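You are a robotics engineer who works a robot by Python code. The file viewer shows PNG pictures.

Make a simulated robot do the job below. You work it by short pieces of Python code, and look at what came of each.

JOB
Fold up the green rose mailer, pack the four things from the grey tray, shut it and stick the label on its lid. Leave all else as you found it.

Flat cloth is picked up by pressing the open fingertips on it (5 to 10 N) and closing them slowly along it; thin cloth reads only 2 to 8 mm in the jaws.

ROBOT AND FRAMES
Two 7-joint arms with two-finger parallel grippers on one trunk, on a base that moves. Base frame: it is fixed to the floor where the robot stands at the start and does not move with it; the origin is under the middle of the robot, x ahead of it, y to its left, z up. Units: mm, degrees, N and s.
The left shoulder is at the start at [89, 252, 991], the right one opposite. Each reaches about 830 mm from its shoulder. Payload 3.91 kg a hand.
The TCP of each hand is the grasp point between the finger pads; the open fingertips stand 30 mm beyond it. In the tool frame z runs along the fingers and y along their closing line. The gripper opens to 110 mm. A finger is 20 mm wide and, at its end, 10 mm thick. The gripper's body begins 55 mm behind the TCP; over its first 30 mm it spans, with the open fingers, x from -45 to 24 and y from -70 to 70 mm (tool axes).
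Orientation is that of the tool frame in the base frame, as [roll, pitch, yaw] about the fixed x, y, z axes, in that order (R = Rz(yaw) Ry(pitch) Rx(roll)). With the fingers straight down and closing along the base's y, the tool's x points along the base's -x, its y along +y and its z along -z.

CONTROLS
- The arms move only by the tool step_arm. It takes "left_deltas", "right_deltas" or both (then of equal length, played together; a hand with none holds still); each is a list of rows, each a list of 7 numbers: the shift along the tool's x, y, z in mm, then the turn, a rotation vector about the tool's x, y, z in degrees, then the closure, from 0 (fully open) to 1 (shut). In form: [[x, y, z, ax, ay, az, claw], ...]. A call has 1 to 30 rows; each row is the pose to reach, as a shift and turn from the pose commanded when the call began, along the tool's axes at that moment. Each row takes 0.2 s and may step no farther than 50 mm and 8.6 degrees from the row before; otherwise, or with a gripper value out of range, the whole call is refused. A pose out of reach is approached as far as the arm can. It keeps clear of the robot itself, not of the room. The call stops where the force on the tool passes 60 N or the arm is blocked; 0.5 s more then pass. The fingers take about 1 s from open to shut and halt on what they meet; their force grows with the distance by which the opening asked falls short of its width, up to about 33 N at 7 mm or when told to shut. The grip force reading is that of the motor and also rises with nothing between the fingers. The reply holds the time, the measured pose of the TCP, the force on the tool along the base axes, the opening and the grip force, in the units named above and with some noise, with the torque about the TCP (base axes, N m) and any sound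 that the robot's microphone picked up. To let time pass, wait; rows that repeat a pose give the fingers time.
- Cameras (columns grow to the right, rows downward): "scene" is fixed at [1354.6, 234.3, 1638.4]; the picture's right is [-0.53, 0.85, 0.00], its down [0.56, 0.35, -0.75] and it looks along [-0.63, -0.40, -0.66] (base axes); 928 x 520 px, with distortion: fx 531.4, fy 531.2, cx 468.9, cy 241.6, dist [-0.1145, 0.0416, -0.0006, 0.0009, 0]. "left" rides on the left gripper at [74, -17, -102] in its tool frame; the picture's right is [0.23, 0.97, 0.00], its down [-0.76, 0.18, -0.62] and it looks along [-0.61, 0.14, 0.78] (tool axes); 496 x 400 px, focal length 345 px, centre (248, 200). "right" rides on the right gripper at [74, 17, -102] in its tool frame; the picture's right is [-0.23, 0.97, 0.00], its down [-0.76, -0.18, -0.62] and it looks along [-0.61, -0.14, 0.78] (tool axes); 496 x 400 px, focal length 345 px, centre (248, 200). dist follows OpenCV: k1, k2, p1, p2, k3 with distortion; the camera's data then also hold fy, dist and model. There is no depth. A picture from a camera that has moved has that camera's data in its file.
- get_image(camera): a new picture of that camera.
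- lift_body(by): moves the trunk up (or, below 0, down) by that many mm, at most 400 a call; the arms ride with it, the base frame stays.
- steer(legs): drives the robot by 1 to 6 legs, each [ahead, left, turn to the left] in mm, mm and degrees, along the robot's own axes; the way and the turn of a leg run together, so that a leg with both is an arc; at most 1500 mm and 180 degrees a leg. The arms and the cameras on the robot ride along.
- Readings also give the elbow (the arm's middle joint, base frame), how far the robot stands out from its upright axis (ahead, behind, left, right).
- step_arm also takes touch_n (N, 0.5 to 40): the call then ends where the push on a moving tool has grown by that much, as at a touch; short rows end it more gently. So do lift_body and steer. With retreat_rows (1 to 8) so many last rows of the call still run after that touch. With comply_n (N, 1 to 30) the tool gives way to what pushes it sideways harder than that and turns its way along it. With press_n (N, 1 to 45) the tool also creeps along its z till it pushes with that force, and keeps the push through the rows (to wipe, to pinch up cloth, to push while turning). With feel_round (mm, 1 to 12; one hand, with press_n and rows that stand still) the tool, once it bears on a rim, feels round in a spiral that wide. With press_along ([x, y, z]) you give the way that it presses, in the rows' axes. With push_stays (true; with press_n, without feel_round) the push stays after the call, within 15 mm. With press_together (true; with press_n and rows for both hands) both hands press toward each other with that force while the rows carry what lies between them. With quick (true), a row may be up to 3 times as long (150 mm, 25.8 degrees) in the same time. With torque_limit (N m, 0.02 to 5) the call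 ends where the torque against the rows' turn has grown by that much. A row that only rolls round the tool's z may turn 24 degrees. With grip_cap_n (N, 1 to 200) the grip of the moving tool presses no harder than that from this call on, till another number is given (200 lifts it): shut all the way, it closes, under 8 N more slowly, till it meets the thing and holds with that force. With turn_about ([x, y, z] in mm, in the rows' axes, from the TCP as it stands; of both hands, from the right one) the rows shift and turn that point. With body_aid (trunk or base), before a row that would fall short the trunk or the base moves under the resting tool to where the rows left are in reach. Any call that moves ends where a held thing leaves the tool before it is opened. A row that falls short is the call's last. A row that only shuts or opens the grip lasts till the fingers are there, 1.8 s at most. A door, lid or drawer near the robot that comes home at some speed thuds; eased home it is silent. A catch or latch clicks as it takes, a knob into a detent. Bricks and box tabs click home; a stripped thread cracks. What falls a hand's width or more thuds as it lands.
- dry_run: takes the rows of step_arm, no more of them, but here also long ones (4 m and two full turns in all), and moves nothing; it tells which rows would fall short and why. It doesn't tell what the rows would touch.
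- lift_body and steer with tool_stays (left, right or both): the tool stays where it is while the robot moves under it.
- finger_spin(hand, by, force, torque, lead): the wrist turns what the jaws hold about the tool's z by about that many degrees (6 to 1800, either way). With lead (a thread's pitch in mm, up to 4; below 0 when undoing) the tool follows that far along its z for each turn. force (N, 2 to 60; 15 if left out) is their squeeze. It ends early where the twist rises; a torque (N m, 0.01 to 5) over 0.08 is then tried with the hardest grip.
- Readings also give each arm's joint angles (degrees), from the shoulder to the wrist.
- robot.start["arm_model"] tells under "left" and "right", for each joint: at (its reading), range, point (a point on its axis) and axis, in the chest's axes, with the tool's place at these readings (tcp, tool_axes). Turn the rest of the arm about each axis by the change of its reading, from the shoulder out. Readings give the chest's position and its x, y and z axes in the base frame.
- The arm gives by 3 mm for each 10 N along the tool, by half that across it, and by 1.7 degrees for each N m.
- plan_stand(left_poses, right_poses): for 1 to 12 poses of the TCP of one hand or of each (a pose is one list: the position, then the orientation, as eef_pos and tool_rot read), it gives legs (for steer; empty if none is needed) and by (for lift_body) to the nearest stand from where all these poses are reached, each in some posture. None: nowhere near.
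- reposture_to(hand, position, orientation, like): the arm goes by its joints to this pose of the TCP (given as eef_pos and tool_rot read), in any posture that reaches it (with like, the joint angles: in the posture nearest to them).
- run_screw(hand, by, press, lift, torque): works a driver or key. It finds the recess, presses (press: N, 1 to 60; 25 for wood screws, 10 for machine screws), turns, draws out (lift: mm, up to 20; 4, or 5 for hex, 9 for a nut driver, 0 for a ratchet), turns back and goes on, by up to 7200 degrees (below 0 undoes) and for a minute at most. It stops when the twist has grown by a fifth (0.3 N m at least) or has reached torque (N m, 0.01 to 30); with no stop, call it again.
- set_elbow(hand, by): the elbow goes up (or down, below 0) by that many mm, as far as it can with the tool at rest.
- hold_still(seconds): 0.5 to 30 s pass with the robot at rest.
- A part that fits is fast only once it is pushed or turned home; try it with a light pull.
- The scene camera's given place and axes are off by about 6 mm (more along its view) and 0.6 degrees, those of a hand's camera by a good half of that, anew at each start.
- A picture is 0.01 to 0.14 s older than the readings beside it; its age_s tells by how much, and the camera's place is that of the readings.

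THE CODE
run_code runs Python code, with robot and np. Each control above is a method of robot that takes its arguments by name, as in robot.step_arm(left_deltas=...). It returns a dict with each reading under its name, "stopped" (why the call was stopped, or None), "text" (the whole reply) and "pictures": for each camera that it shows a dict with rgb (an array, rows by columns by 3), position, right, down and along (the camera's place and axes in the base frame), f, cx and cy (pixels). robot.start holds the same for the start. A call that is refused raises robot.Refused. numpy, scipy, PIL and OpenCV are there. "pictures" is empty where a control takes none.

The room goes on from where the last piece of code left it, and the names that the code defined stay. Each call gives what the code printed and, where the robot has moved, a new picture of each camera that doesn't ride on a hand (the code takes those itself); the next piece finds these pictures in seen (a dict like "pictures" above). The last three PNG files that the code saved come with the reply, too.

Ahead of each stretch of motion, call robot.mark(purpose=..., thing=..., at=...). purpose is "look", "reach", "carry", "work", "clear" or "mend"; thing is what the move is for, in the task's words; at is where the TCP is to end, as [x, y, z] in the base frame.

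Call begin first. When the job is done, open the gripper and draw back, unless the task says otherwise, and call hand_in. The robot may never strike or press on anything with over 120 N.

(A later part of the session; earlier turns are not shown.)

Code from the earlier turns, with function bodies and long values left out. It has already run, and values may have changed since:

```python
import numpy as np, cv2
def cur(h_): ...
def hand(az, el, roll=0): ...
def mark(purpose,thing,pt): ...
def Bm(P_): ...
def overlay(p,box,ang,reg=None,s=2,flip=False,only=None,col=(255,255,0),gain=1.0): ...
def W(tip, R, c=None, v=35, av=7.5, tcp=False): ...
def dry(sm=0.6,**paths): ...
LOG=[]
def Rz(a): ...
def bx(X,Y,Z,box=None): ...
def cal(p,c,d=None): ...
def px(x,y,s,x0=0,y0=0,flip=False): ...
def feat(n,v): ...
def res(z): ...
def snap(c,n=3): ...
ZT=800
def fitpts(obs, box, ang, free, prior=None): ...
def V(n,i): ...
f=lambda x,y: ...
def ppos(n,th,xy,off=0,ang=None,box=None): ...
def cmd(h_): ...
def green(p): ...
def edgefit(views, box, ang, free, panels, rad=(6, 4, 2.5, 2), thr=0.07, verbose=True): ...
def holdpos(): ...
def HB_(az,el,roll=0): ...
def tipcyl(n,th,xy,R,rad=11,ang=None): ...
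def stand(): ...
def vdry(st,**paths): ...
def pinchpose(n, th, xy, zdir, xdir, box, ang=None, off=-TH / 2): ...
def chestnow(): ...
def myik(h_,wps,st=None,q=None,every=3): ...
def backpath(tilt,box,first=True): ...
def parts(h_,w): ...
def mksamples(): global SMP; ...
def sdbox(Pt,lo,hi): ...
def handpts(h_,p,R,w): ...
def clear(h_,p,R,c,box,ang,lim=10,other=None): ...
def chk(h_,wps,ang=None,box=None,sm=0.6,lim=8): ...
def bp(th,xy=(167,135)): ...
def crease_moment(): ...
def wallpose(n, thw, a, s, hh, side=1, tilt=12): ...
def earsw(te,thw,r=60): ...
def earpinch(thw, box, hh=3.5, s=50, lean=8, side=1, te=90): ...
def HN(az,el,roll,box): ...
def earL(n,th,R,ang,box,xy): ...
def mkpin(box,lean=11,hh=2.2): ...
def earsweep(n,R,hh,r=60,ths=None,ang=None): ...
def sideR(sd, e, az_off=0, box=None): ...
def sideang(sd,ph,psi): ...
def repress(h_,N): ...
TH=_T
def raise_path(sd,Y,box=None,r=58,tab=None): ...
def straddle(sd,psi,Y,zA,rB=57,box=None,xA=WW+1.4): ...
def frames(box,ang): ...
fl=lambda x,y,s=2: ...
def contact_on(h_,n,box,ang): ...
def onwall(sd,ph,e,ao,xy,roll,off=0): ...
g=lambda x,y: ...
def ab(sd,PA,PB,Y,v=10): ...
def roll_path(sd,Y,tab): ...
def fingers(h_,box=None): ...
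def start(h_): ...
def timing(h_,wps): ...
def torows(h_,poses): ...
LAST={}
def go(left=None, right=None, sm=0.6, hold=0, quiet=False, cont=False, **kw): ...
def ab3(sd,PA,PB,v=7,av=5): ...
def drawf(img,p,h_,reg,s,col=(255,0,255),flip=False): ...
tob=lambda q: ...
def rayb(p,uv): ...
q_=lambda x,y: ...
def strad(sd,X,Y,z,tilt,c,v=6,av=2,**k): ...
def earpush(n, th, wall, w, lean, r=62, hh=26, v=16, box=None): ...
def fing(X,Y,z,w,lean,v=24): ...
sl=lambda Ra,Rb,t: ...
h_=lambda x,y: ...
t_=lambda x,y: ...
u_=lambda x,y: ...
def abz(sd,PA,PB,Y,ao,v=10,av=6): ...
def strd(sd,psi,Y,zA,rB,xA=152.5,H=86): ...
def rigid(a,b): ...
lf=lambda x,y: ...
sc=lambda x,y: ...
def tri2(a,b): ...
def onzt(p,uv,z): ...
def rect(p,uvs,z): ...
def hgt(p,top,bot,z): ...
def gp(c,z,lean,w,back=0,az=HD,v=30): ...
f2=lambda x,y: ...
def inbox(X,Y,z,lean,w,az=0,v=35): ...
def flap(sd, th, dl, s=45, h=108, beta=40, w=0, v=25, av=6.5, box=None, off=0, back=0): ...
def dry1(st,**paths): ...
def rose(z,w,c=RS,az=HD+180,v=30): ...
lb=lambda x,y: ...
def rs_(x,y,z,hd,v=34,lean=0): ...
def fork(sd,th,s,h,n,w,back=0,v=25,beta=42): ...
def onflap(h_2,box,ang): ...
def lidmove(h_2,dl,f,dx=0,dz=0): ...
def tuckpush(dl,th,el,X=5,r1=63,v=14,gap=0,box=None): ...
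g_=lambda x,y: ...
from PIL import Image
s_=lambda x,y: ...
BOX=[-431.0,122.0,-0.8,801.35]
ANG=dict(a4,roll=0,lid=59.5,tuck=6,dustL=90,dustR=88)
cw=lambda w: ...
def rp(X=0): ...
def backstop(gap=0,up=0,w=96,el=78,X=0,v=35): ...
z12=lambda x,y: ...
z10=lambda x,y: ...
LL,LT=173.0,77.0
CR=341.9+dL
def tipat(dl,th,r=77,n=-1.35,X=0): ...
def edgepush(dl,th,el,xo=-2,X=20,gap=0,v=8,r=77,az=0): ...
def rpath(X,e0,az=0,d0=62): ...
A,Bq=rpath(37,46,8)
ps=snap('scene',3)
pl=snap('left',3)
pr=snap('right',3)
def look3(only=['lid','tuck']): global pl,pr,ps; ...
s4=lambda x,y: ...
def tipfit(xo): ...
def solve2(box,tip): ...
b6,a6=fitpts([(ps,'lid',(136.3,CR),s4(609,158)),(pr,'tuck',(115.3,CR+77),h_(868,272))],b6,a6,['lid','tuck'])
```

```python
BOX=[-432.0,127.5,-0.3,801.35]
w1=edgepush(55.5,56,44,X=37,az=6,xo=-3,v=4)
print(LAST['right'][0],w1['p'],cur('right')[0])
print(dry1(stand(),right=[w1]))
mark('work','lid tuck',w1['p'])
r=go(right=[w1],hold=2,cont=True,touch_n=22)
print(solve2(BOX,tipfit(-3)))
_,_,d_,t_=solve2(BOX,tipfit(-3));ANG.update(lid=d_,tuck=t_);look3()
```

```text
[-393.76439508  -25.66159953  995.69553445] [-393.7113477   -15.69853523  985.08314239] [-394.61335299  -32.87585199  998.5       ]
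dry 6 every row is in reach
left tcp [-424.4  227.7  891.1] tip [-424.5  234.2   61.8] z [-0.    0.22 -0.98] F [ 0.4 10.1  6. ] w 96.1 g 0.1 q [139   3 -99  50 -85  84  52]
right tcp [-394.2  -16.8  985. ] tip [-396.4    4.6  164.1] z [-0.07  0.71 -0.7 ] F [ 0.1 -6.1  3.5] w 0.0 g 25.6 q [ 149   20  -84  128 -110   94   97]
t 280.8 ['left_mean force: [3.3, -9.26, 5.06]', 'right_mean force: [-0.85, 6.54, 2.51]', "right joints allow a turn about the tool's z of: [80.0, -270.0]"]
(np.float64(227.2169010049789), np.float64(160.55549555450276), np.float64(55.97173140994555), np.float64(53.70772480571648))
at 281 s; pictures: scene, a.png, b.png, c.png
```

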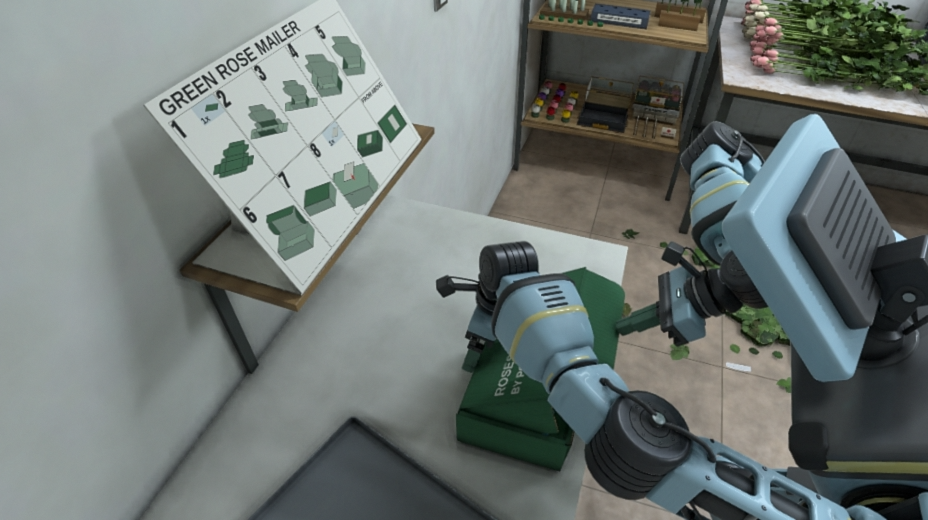

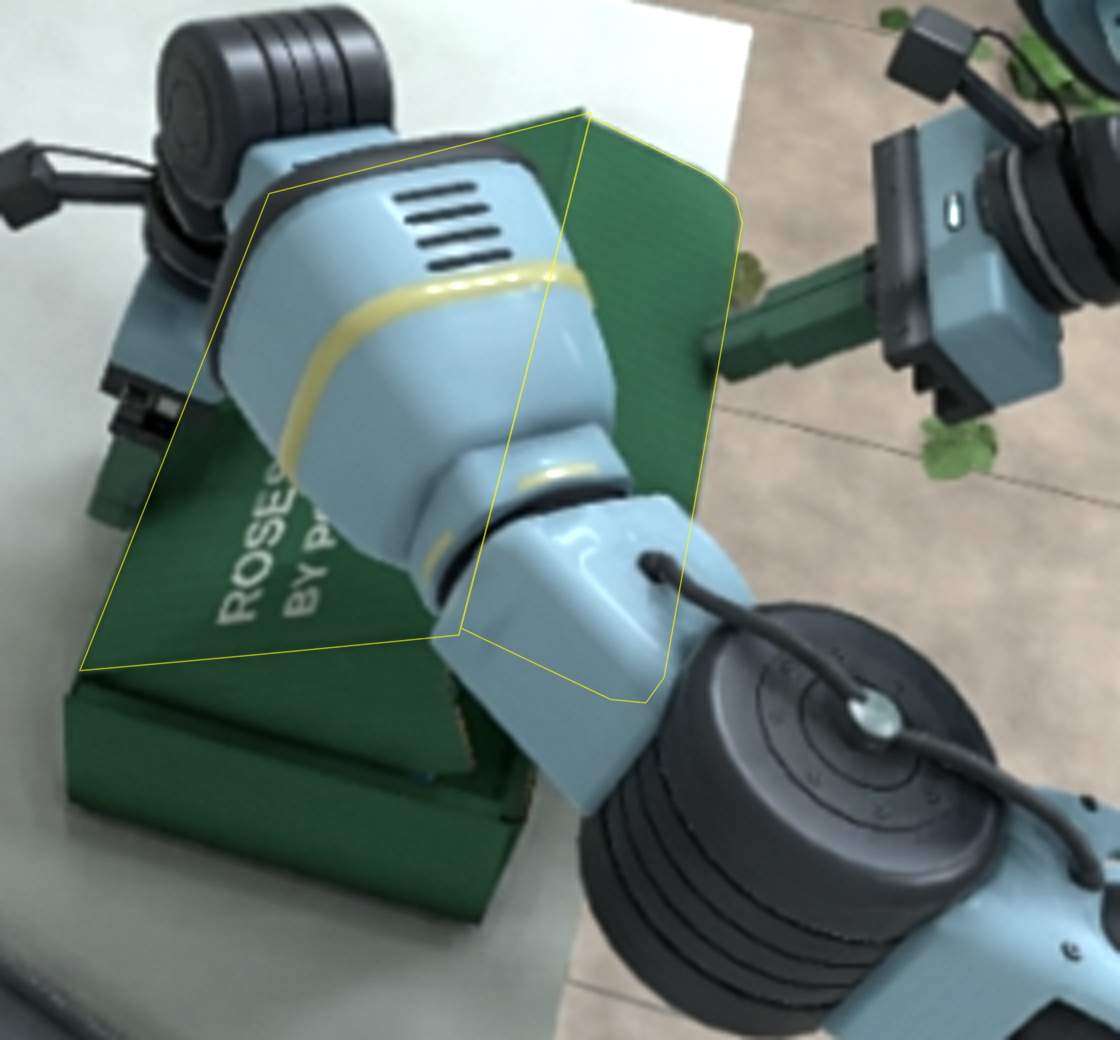

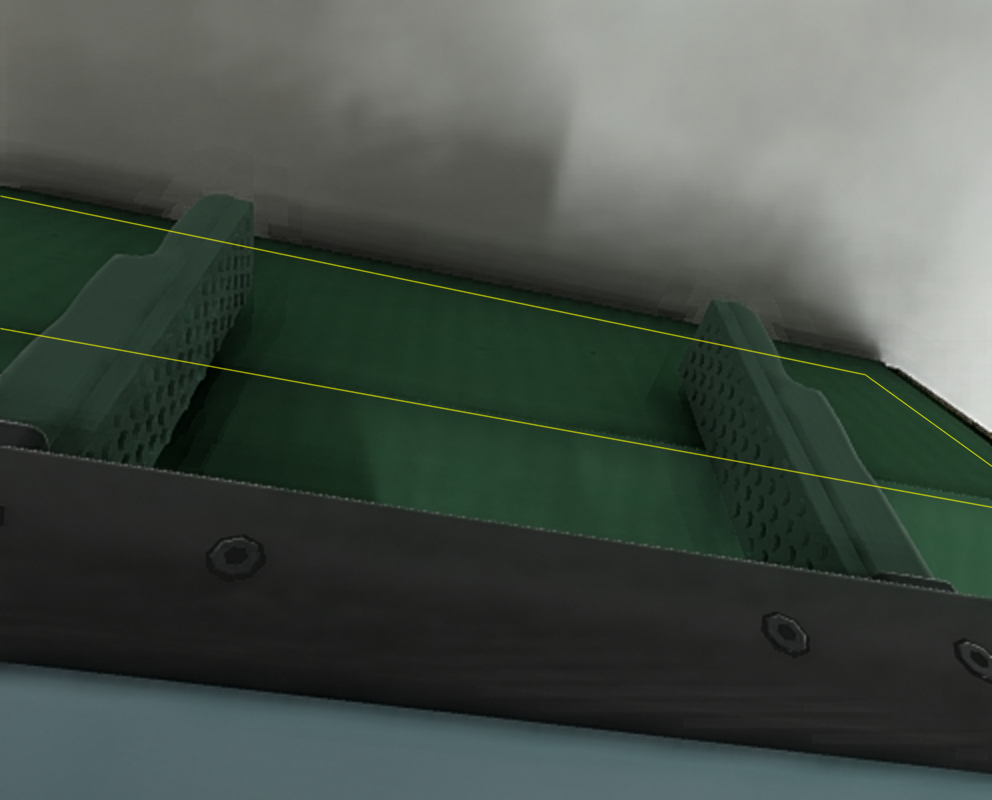

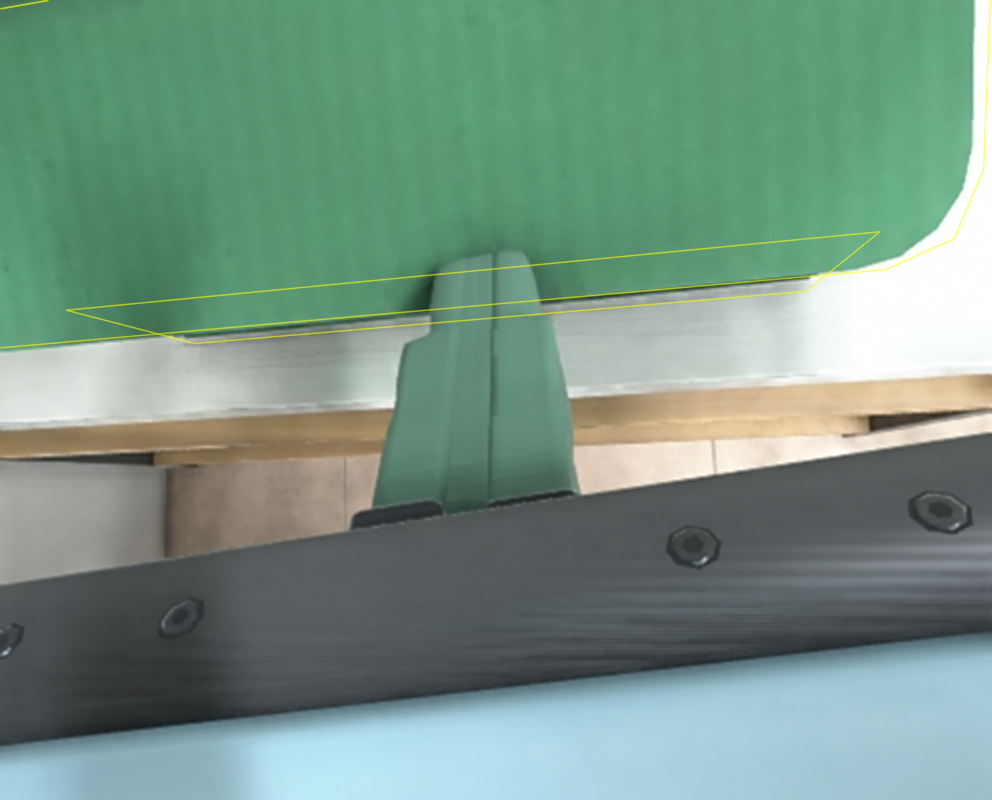

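```python
BOX=[-432.5,131.5,0.0,801.35];ANG.update(back=91.3)
print(solve2(BOX,tipfit(-3)))
RP=[edgepush(54.5,72,44,X=37,az=3,xo=-3,v=9),edgepush(56,86,47,X=36,az=0,xo=10,r=64,v=9),edgepush(57.5,99,54,X=36,xo=10,r=64,v=9),edgepush(58.5,109,61,X=36,xo=10,r=64,v=8)]
for w,(d_,t_) in zip(RP,[(54.5,72),(56,86),(57.5,99),(58.5,109)]): print(tob(w['p']+30*w['R'][:,2]),clear('right',w['p'],w['R'],1,BOX,dict(ANG,lid=d_,tuck=t_),20))
print(dry1(stand(),right=RP+[edgepush(66,104.5,68,X=36,xo=10,r=64)]))
mark('work','lid tuck',RP[-1]['p'])
r=go(right=RP,hold=2,cont=True,touch_n=20)
ANG.update(lid=58.5,tuck=108);look3()
```

```text
(np.float64(227.57589505908587), np.float64(160.58711247522754), np.float64(53.552802896217585), np.float64(53.270868090372176))
[  36.9 -117.   139.6] {'fing:tuck': 1}
[  36.  -106.6  122.5] {'fing:tuck': 2}
[ 36.  -95.8 111.3] {'fing:tuck': 2}
[ 36.  -86.3 106. ] {'fing:front': 17, 'fing:tuck': 2}
dry 11 every row is in reach
left tcp [-424.3  227.7  891.2] tip [-424.   234.    61.9] z [ 0.01  0.21 -0.98] F [-0.5  5.4  4.7] w 96.2 g 0.0 q [138   3 -99  50 -85  84  52]
right tcp [-396.6   28.9  931.7] tip [-396.8   43.5  105.5] z [-0.    0.49 -0.87] F [-0.8 -3.5  1. ] w 0.0 g 26.2 q [ 142   17  -87  112 -103   91   90]
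t 284.4 ['left_mean force: [2.0, -4.88, 4.85]', 'right_mean force: [-0.67, 3.37, 1.23]', "right joints allow a turn about the tool's z of: [90.0, -260.0]"]
at 284 s; pictures: scene, a.png, b.png, c.png
```

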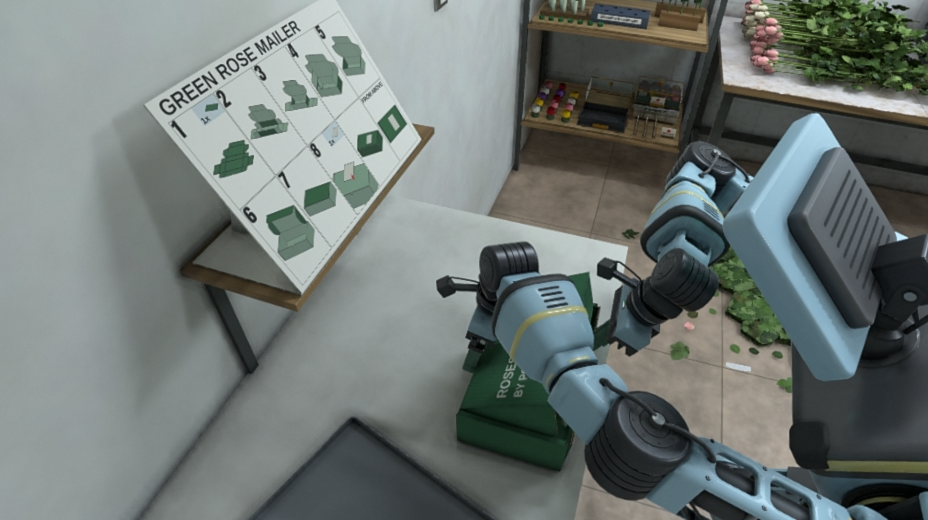

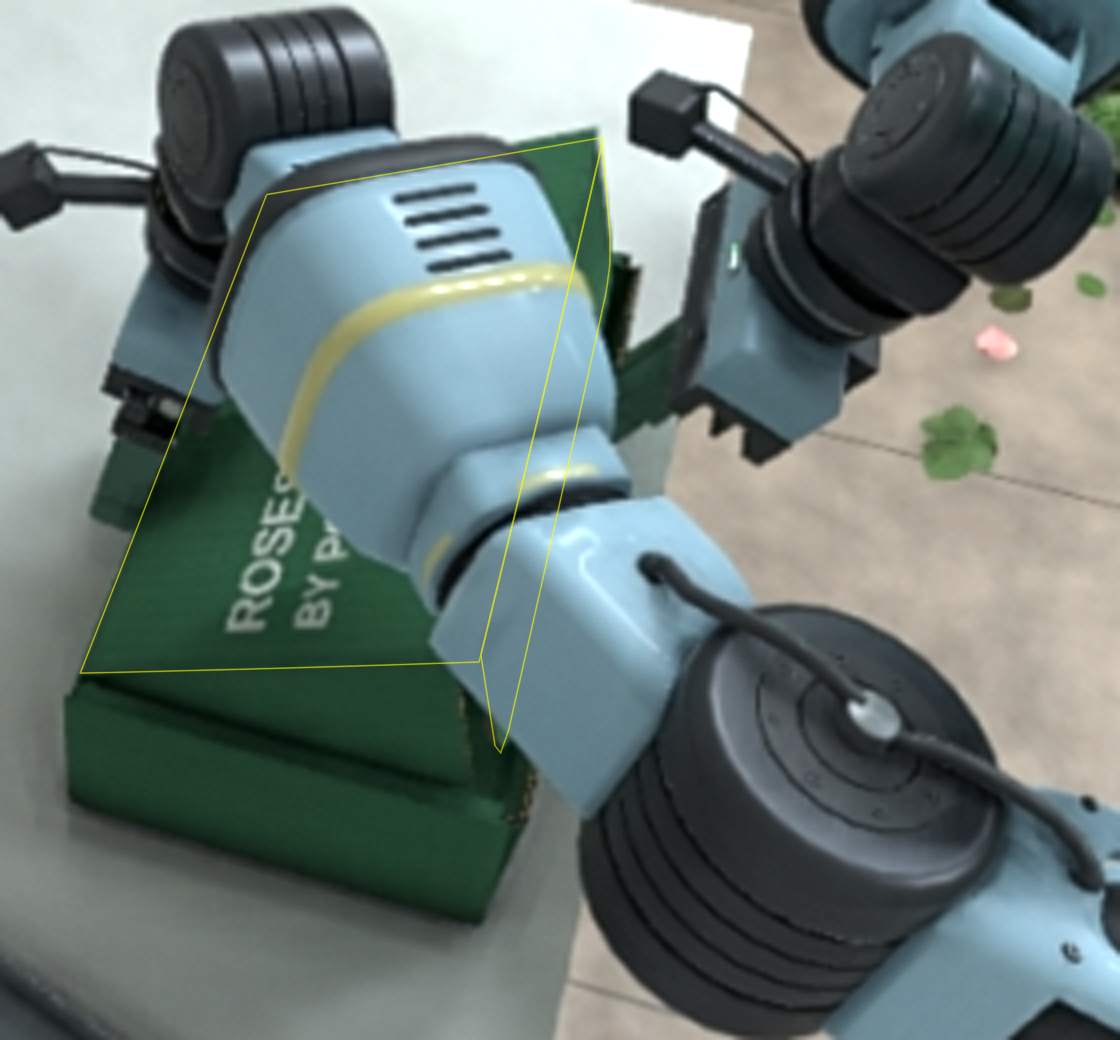

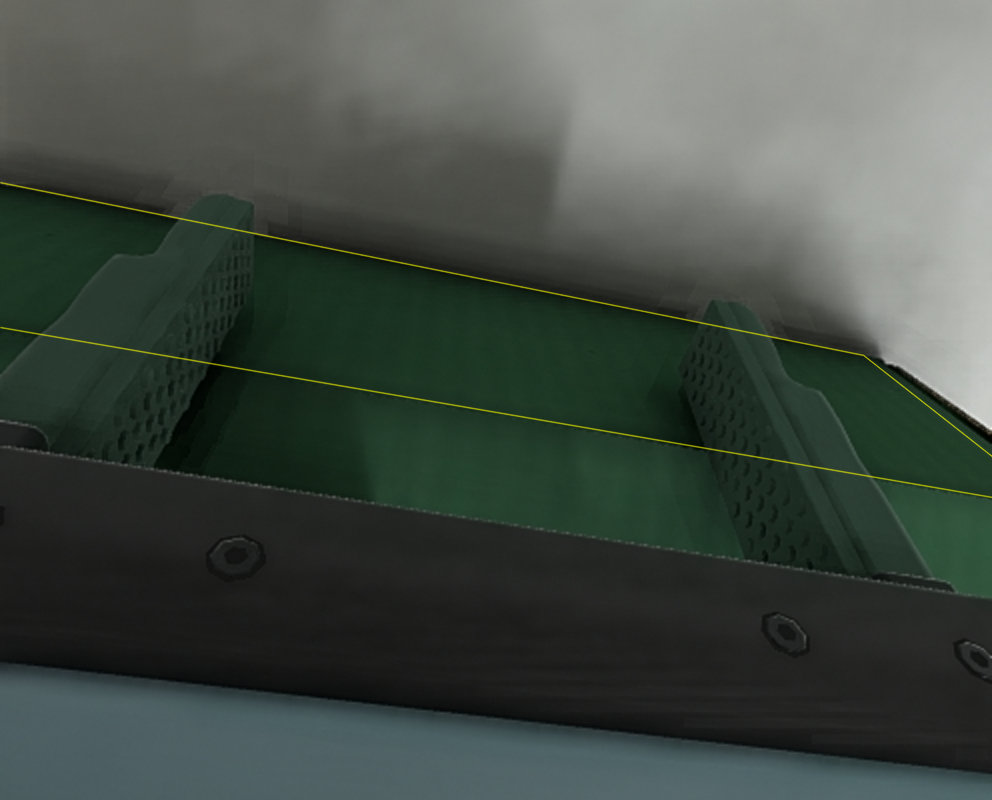

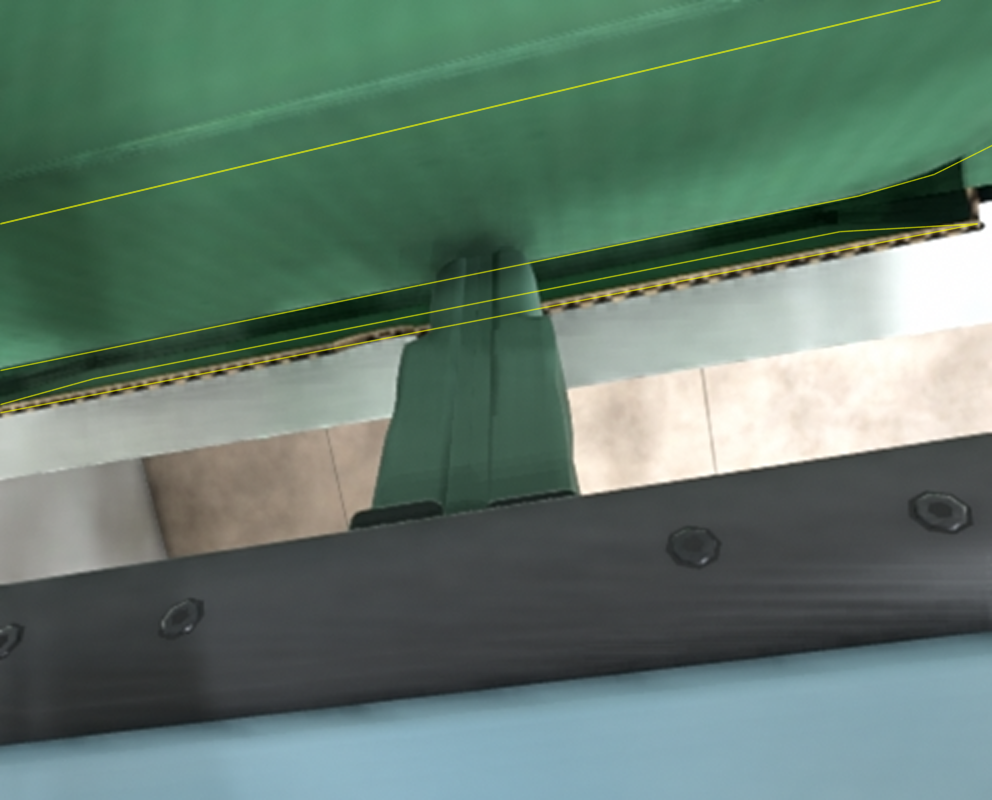

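```python
def upedge(Y,z,el,X=36,v=6):
    R_=Rz(BOX[2])@hand(0,el);return W(bx(X,Y,z)-10*R_[:,0],R_,1.0,v=v,av=4)
print(tob(tipfit(10)))
RP=[upedge(-80.5,99,67),upedge(-82.5,92,71,v=4),upedge(-84,87,72,v=3)]
print(dry1(stand(),right=RP))
print(clear('right',RP[-1]['p'],RP[-1]['R'],1,BOX,dict(ANG,lid=65,tuck=105),45))
mark('work','lid tuck',RP[-1]['p'])
r=go(right=RP,hold=2,cont=True,touch_n=8)
print(tob(tipfit(10)))
ANG.update(lid=65,tuck=105);look3()
```

```text
[ 35.7 -79.3 110.4]
dry 5 every row is in reach
{'fing:front': 0, 'fing:lid': 34, 'body:lid': 35, 'fing:tuck': 2, 'body:tuck': 32}
left tcp [-423.8  227.2  890.9] tip [-423.5  233.6   61.6] z [ 0.01  0.21 -0.98] F [0.3 5.  3.5] w 96.3 g 0.1 q [138   3 -99  50 -85  84  52]
right tcp [-397.6   29.1  915.1] tip [-397.7   38.6   86.7] z [-0.    0.32 -0.95] F [ 0.3 -1.7  5.2] w 0.0 g 26.1 q [139  16 -86 106 -94  92  85]
t 286.0 ['left_mean force: [1.97, -4.61, 4.15]', 'right_mean force: [-0.8, 1.66, 5.34]', "right joints allow a turn about the tool's z of: [90.0, -250.0]"]
[ 34.8 -83.4  89.8]
at 286 s; pictures: scene, a.png, b.png, c.png
```

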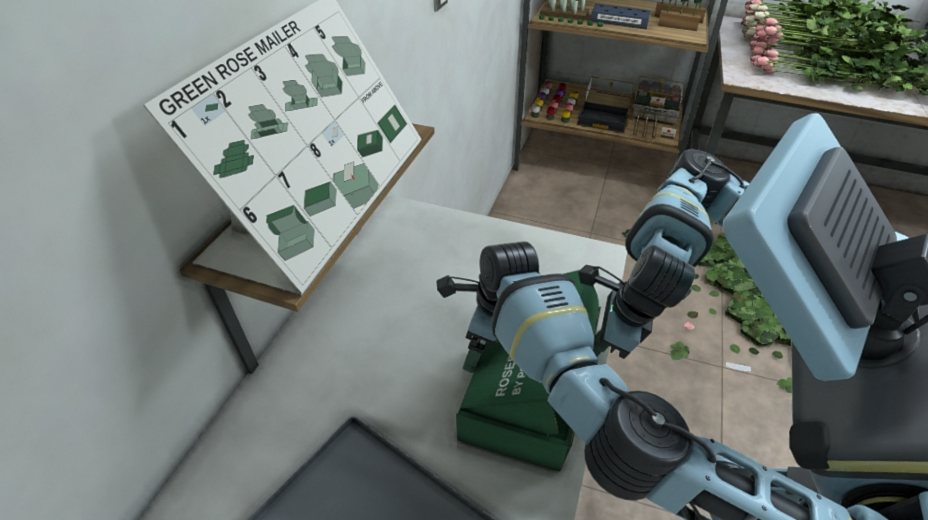

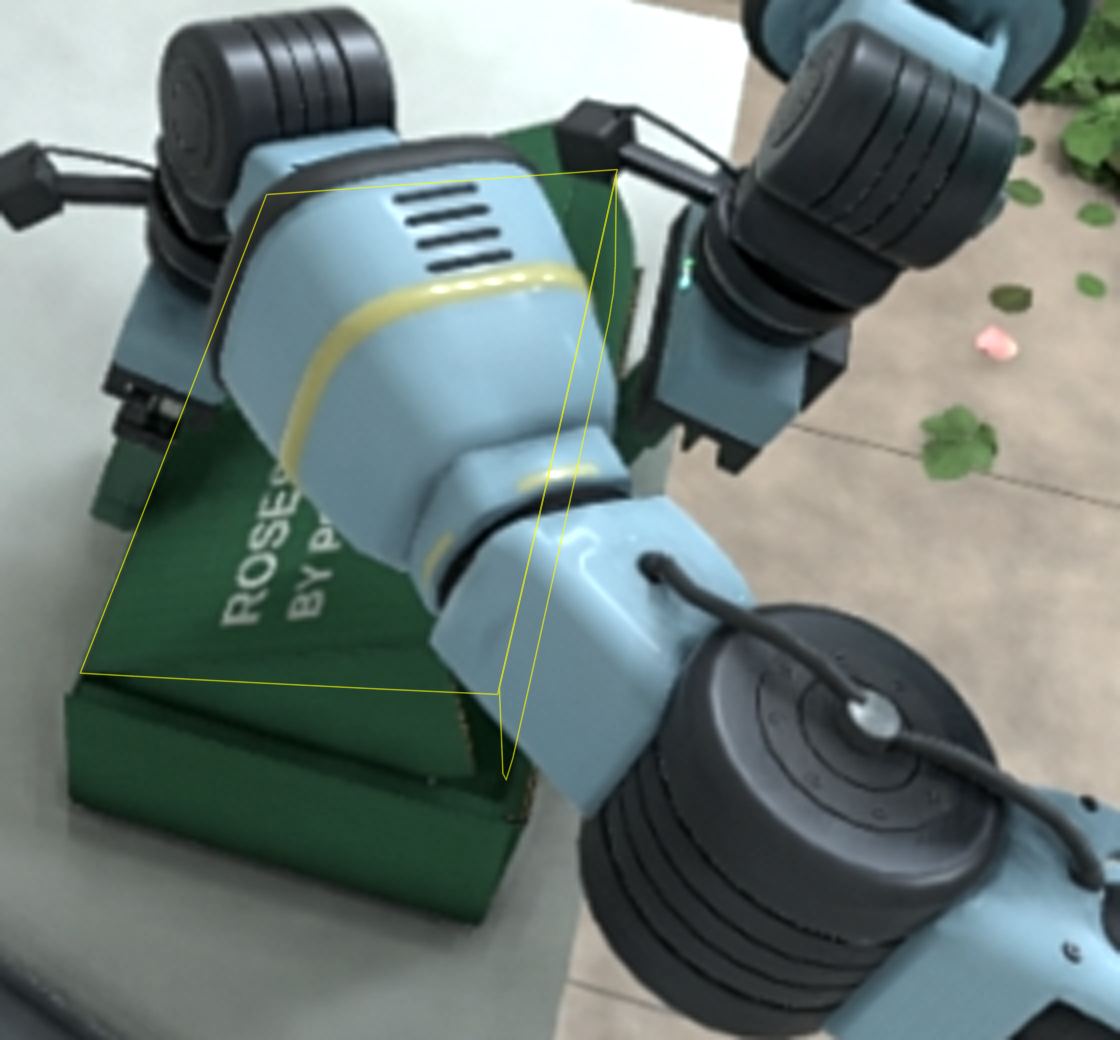

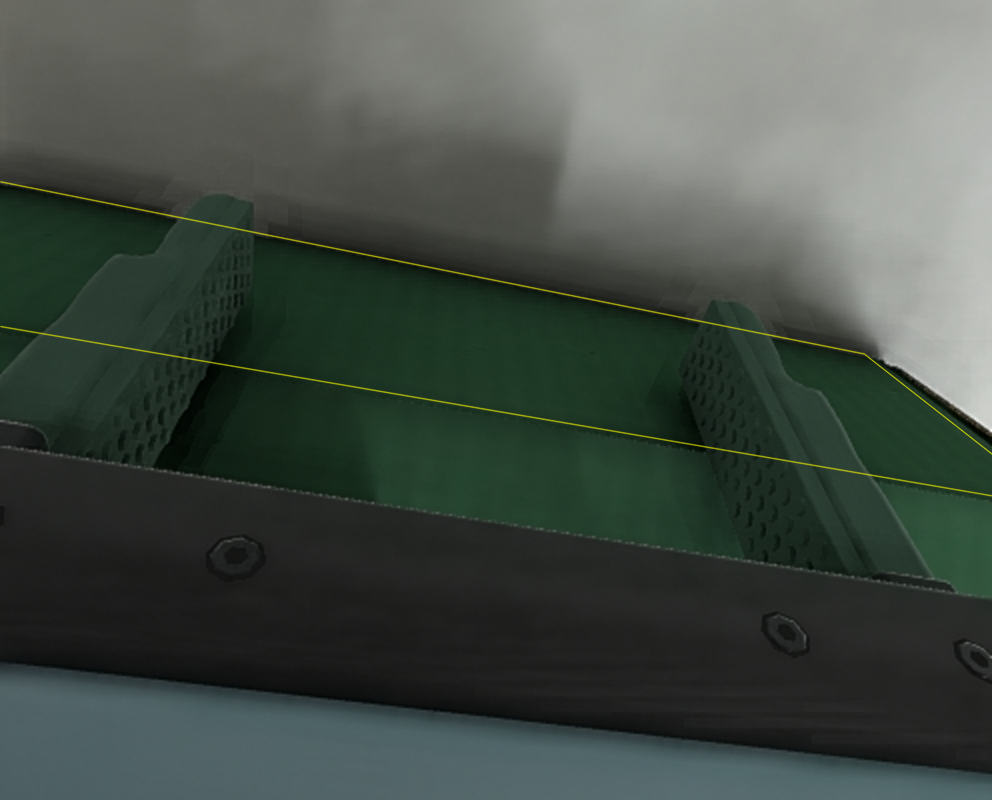

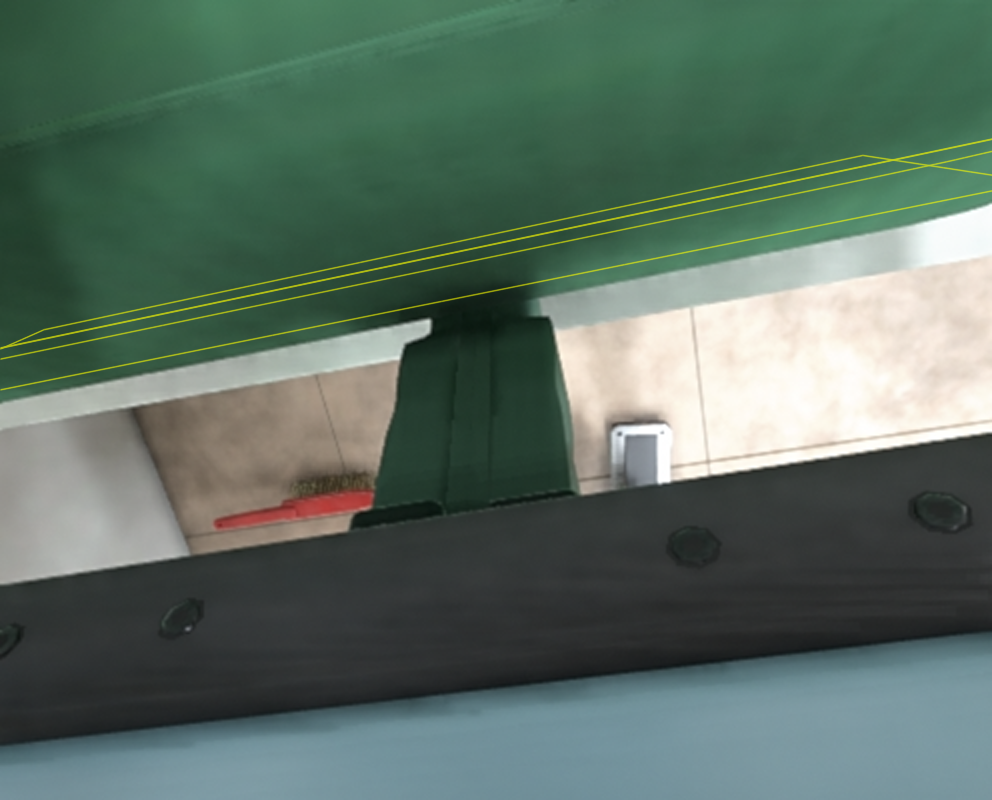

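```python
ANG.update(lid=54,tuck=98)
Image.fromarray(overlay(ps,BOX,ANG,reg=(440,240,720,500),s=4,gain=1.3,only=['lid','tuck','dustL'])).save('a.png')
Image.fromarray(overlay(pr,BOX,ANG,s=2,gain=1.0,only=['lid','tuck'])).save('c.png')
def onlid(dl,d=100,X=-72,el=80,gap=0,w=40,v=25):
    Rf,t=frames(BOX,dict(ANG,lid=dl))['lid'];R_=Rz(BOX[2])@hand(0,el);n=-Rf[:,2]
    k=np.clip(-(R_[:,0]@n)*6,-1,1)
    C=Rf@[X,172.6+d,-TH-gap]+t-[0,0,ZT];return W(C-R_[:,0]*9*k,R_,cw(w),v=v,av=5)
pL,RL=cur('left');tipL=pL+30*RL[:,2]-[0,0,ZT]
LP=[W(tipL+[0,5,6],RL,cw(96),v=10),W(tipL+[-15,0,50],RL,cw(80),v=25),onlid(54,d=60,X=-55,gap=28,w=55,v=30),onlid(54,gap=8,v=25),onlid(54,gap=0,v=6)]
chk('left',LP,lim=10)
RP=[upedge(-84,88,84,v=3)]
print(dry(left=LP))
print(dry(left=LP+[onlid(60),onlid(72)],right=RP))
print(clear('right',RP[-1]['p'],RP[-1]['R'],1,BOX,dict(ANG,lid=54,tuck=102),45,other=(LP[-1]['p'],LP[-1]['R'],40)))
```

```text
0 [  7. 105.  73.] {'fing:back': 6, 'fing:lid': 6}
1 [  0. 104.  92.] {'fing:back': 9, 'fing:lid': 9}
7 [-71.  18. 150.] {'fing:lid': 7}
8 [-72.  13. 146.] {'fing:lid': 1}
dry 9 every row is in reach
True
dry 10 every row is in reach
True
{'fing:front': 3, 'fing:lid': 40, 'body:lid': 26, 'cam:lid': 35, 'fing:tuck': -1, 'body:tuck': 18, 'cam:tuck': 34, 'wrist:other': 4}
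at 286 s; pictures: scene, a.png, c.png
```

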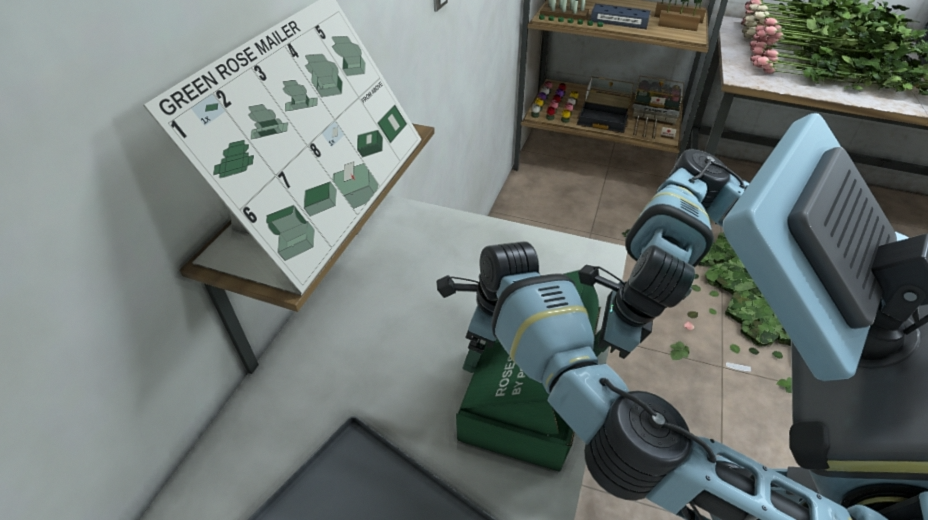

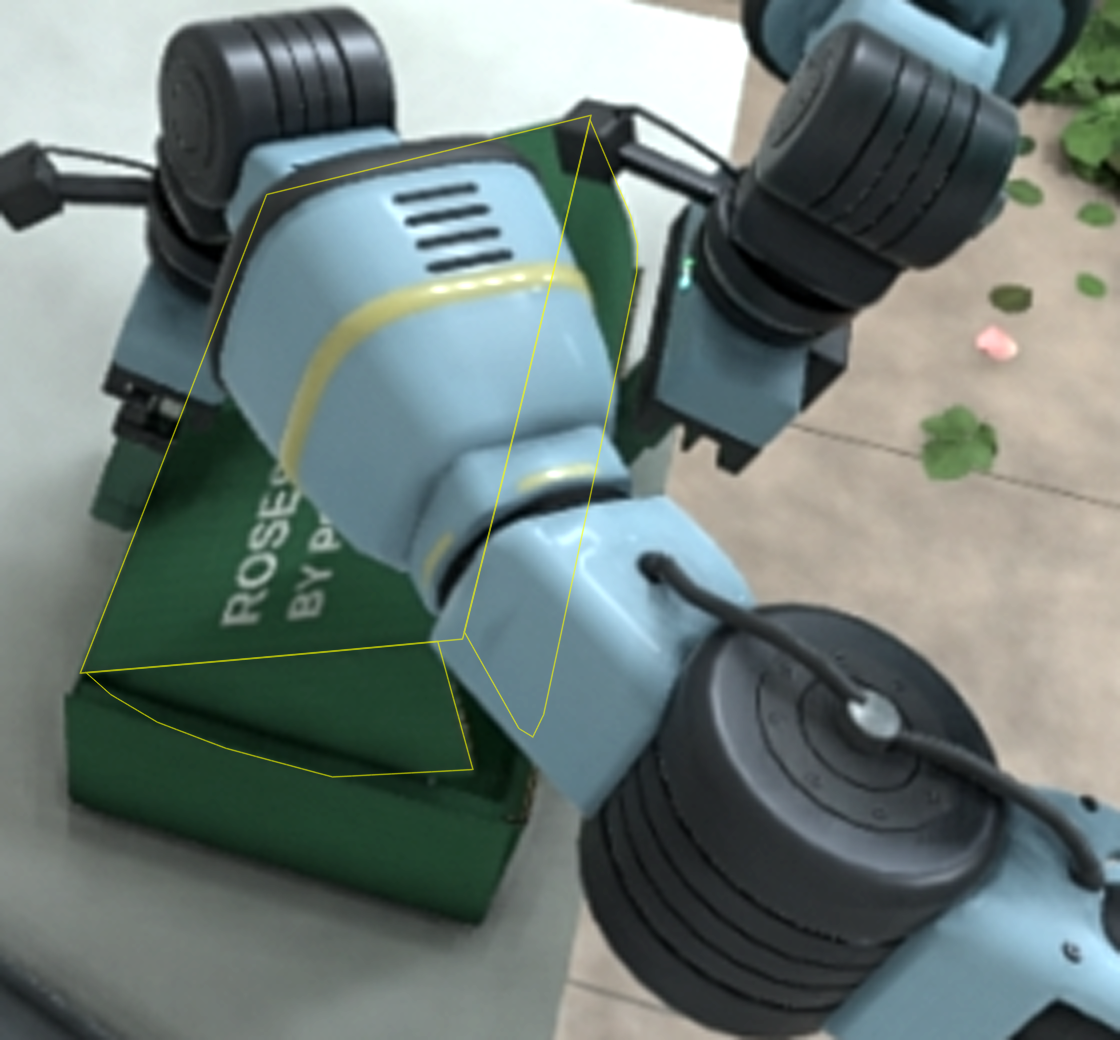

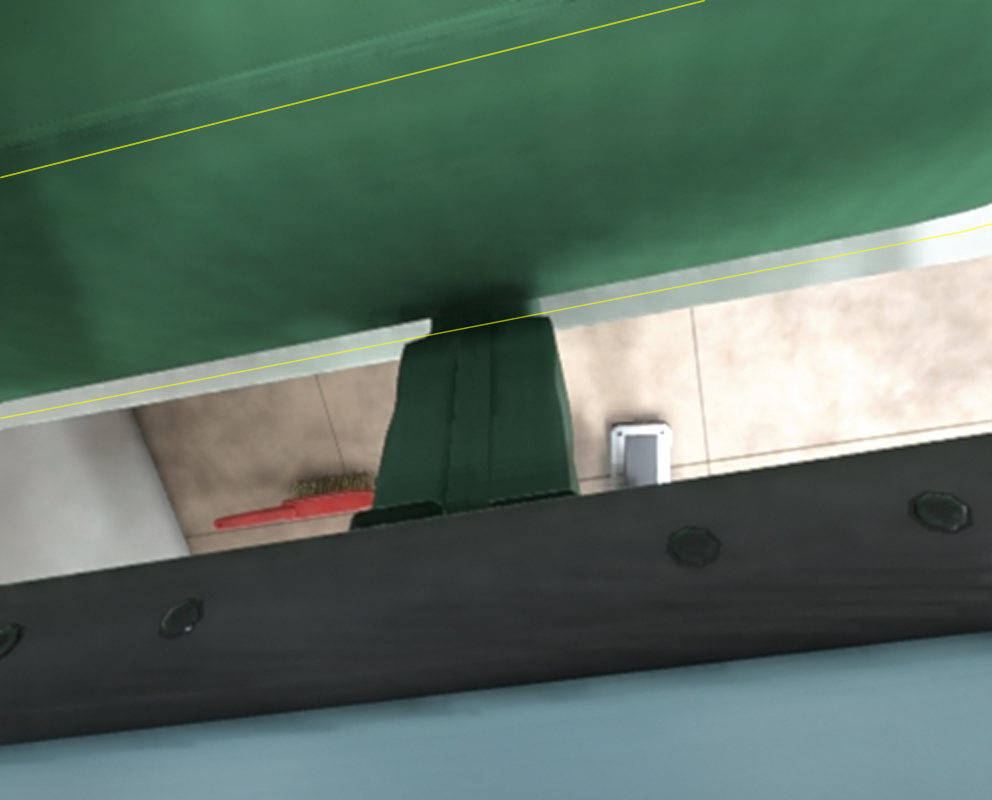

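```python
ANG.update(lid=54.5,tuck=99)
kw=dict(X=-92,el=84,w=14,d=92)
LP=[W(tipL+[0,5,6],RL,cw(96),v=10),W(tipL+[-22,2,50],RL,cw(75),v=25),onlid(54.5,d=58,X=-72,gap=28,w=40,el=82,v=30),onlid(54.5,gap=8,v=25,**kw),onlid(54.5,gap=0,v=6,**kw)]
chk('left',LP,lim=10)
w0=dict(p=LAST['right'][0],R=LAST['right'][1],c=1.0,t=5)
```

```text
0 [  6. 106.  73.] {'fing:back': 6, 'fing:lid': 6}
7 [-91.  24. 144.] {'fing:lid': 7}
8 [-92.  19. 140.] {'fing:lid': 1}
at 286 s; pictures: none, as the robot has not moved
```

```python
RP=[dict(w0,t=3,v=5,av=4),upedge(-83.3,85.3,83,X=35.5,v=3)]
mark('reach','mailer lid',LP[-1]['p'])
r=go(left=LP,right=RP,hold=2,cont=True) if False else None
LAST['left']=cmd('left')
r=go(left=LP,right=RP,hold=2,cont=True)
print(tob(tipfit(10)))
ANG.update(lid=54.5,tuck=102);look3()
```

```text
left tcp [-523.3  148.   971.1] tip [-523.6  151.4  141.3] z [-0.01  0.11 -0.99] F [-0.3  6.   6.5] w 14.1 g 0.1 q [148  24 -96  79 -77  94  59]
right tcp [-397.3   34.3  915.5] tip [-397.3   37.8   85.7] z [-0.    0.12 -0.99] F [ 0.8 -3.9  3. ] w 0.0 g 25.7 q [137  14 -84  96 -85  96  78]
t 288.3 ['left_mean force: [1.23, -6.21, 7.58]', 'right_mean force: [-2.22, 4.15, 2.5]', "left joints allow a turn about the tool's z of: [230.0, -120.0]", "right joints allow a turn about the tool's z of: [90.0, -250.0]"]
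[ 35.2 -83.8  86.9]
at 288 s; pictures: scene, a.png, b.png, c.png
```

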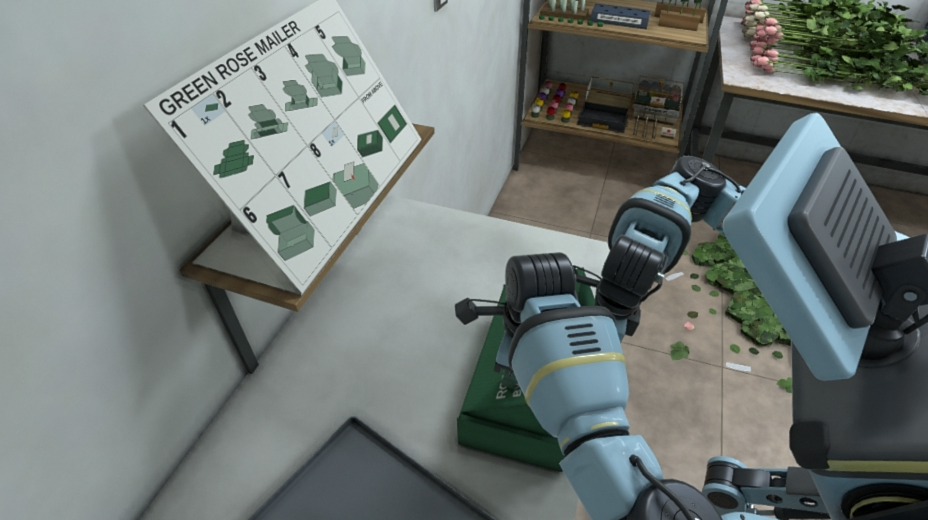

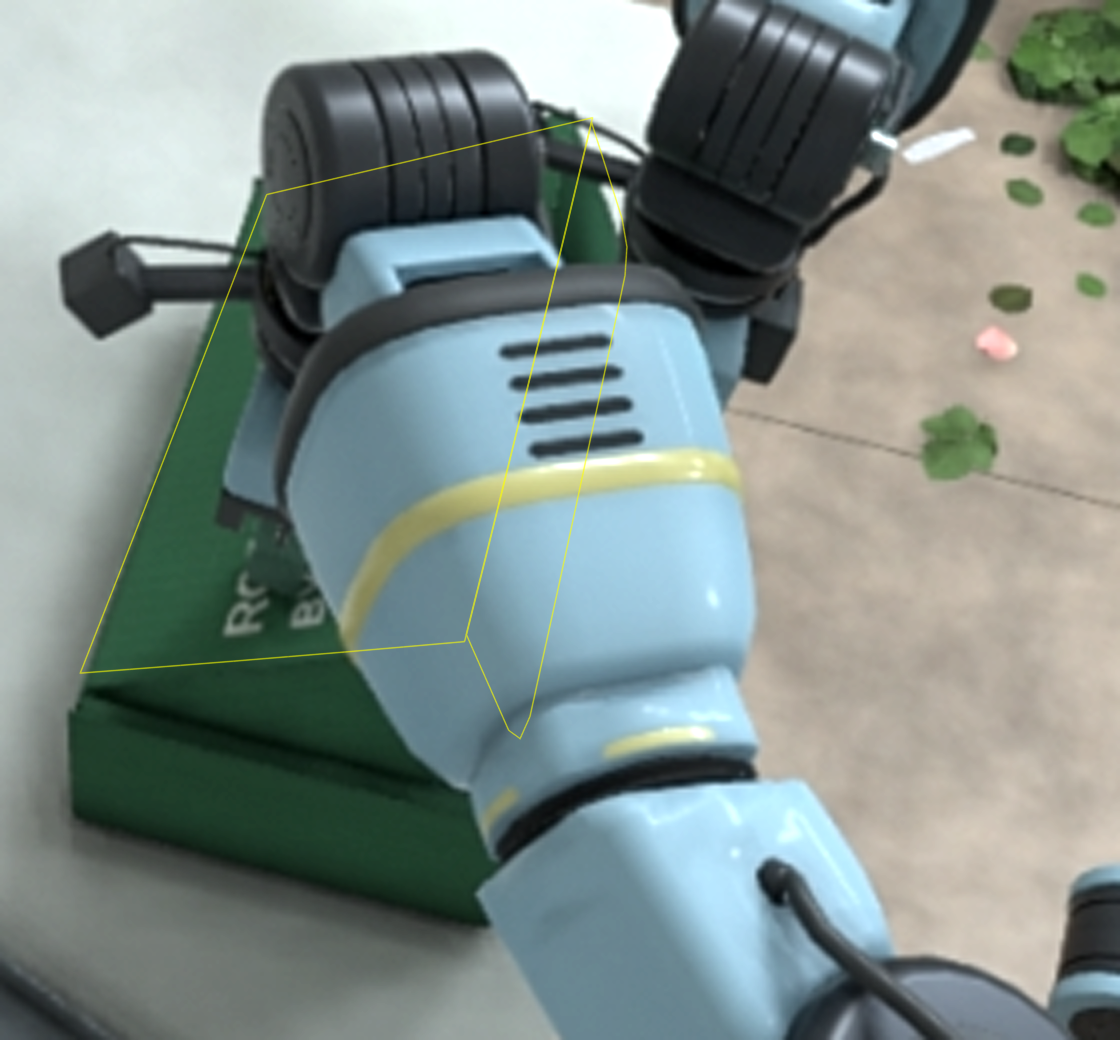

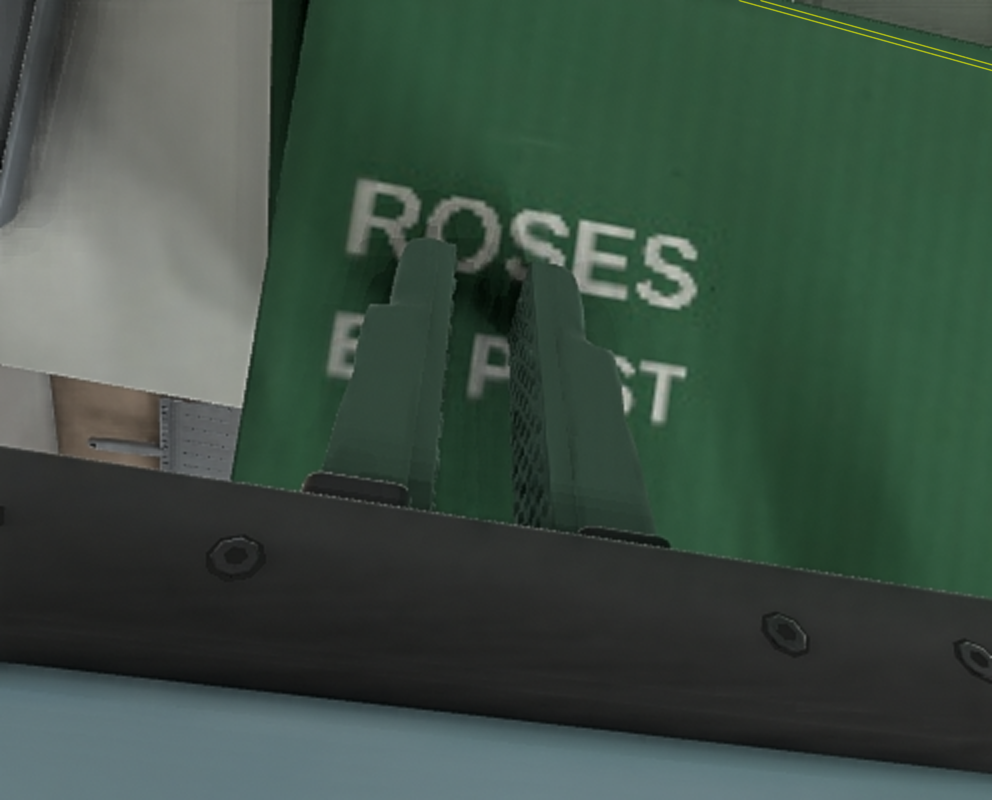

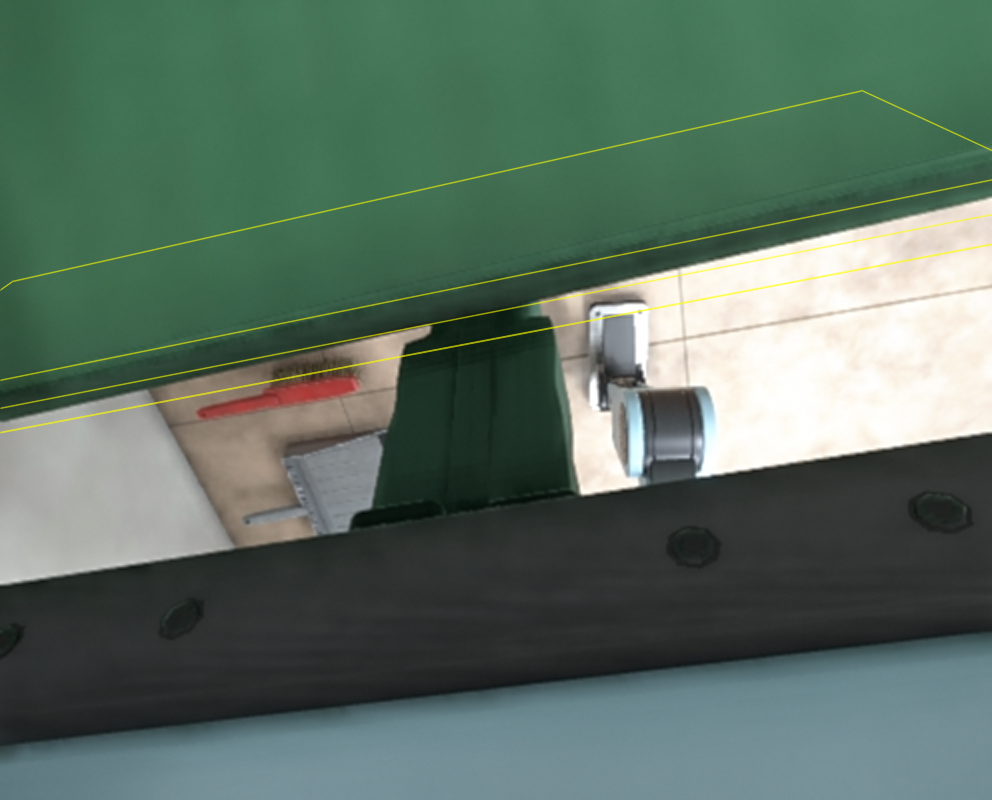

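```python
b7,a7=edgefit([ps,pl],[-438,133,1.2,801.35],dict(ANG,back=89),['x','y','yaw','back','lid'],['back','outL','lid'],rad=(3,2,2))
Image.fromarray(overlay(ps,b7,a7,reg=(440,240,720,500),s=4,gain=1.3)).save('a.png')
Image.fromarray(overlay(pl,b7,a7,s=2,gain=1.0,only=['back','lid','outL'])).save('b.png')
Image.fromarray(overlay(pr,b7,a7,s=2,gain=1.0,only=['lid','tuck'])).save('c.png')
print(contact_on('left','lid',b7,a7));print(LOG[-1])
```

```text
{'x': -435.5, 'y': 132.0, 'yaw': 1.4, 'back': 90.7, 'lid': 48.0} rms 0.26 {'back': 34, 'outL': 33, 'lid': 23}
[-87.02092506 263.77793244   8.46826098]
clock: 288.3
left_eef_pos: [932.5, 42.2, 971.1]
left_tool_rot: [-179.6, -6.5, -76.4]
left_contact_force: [1.7, -5.8, 6.5]
left_mean force: [1.23, -6.21, 7.58]
left_ft_torque: [-0.13, 0.04, 0.09]
left_width: 14.1
left_grip_force: 0.1
left_joint angles: [148.4, 24.5, -95.6, 79.2, -76.6, 94.5, 59.1]
left_elbow: [1124.3, 291.8, 1109.2]
right_eef_pos: [783.1, 122.8, 915.5]
right_tool_rot: [-179.9, -6.8, -76.3]
right_contact_force: [-1.7, 3.6, 3.0]
right_mean force: [-2.22, 4.15, 2.5]
right_ft_torque: [0.07, 0.02, -0.03]
right_width: 0.0
right_grip_force: 25.7
right_joint angles: [137.1, 13.9, -84.0, 95.9, -85.1, 95.9, 77.5]
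right_elbow: [471.2, 160.3, 1058.2]
left joints allow a turn about the tool's z of: [230.0, -120.0]
right joints allow a turn about the tool's z of: [90.0, -250.0]
trunk travel left (down, up): [-250.0, 264.0]
robot x, y, heading: [708.1, 616.4, -81.1]
stands out: [686.0, 321.0, 434.0, 362.0]
chest position: [719.9, 544.0, 1003.9]
chest axes: [[0.1228, -0.7985, -0.5893], [0.9884, 0.1519, 0.0002], [0.0894, -0.5825, 0.8079]]
at 288 s; pictures: a.png, b.png, c.png
```

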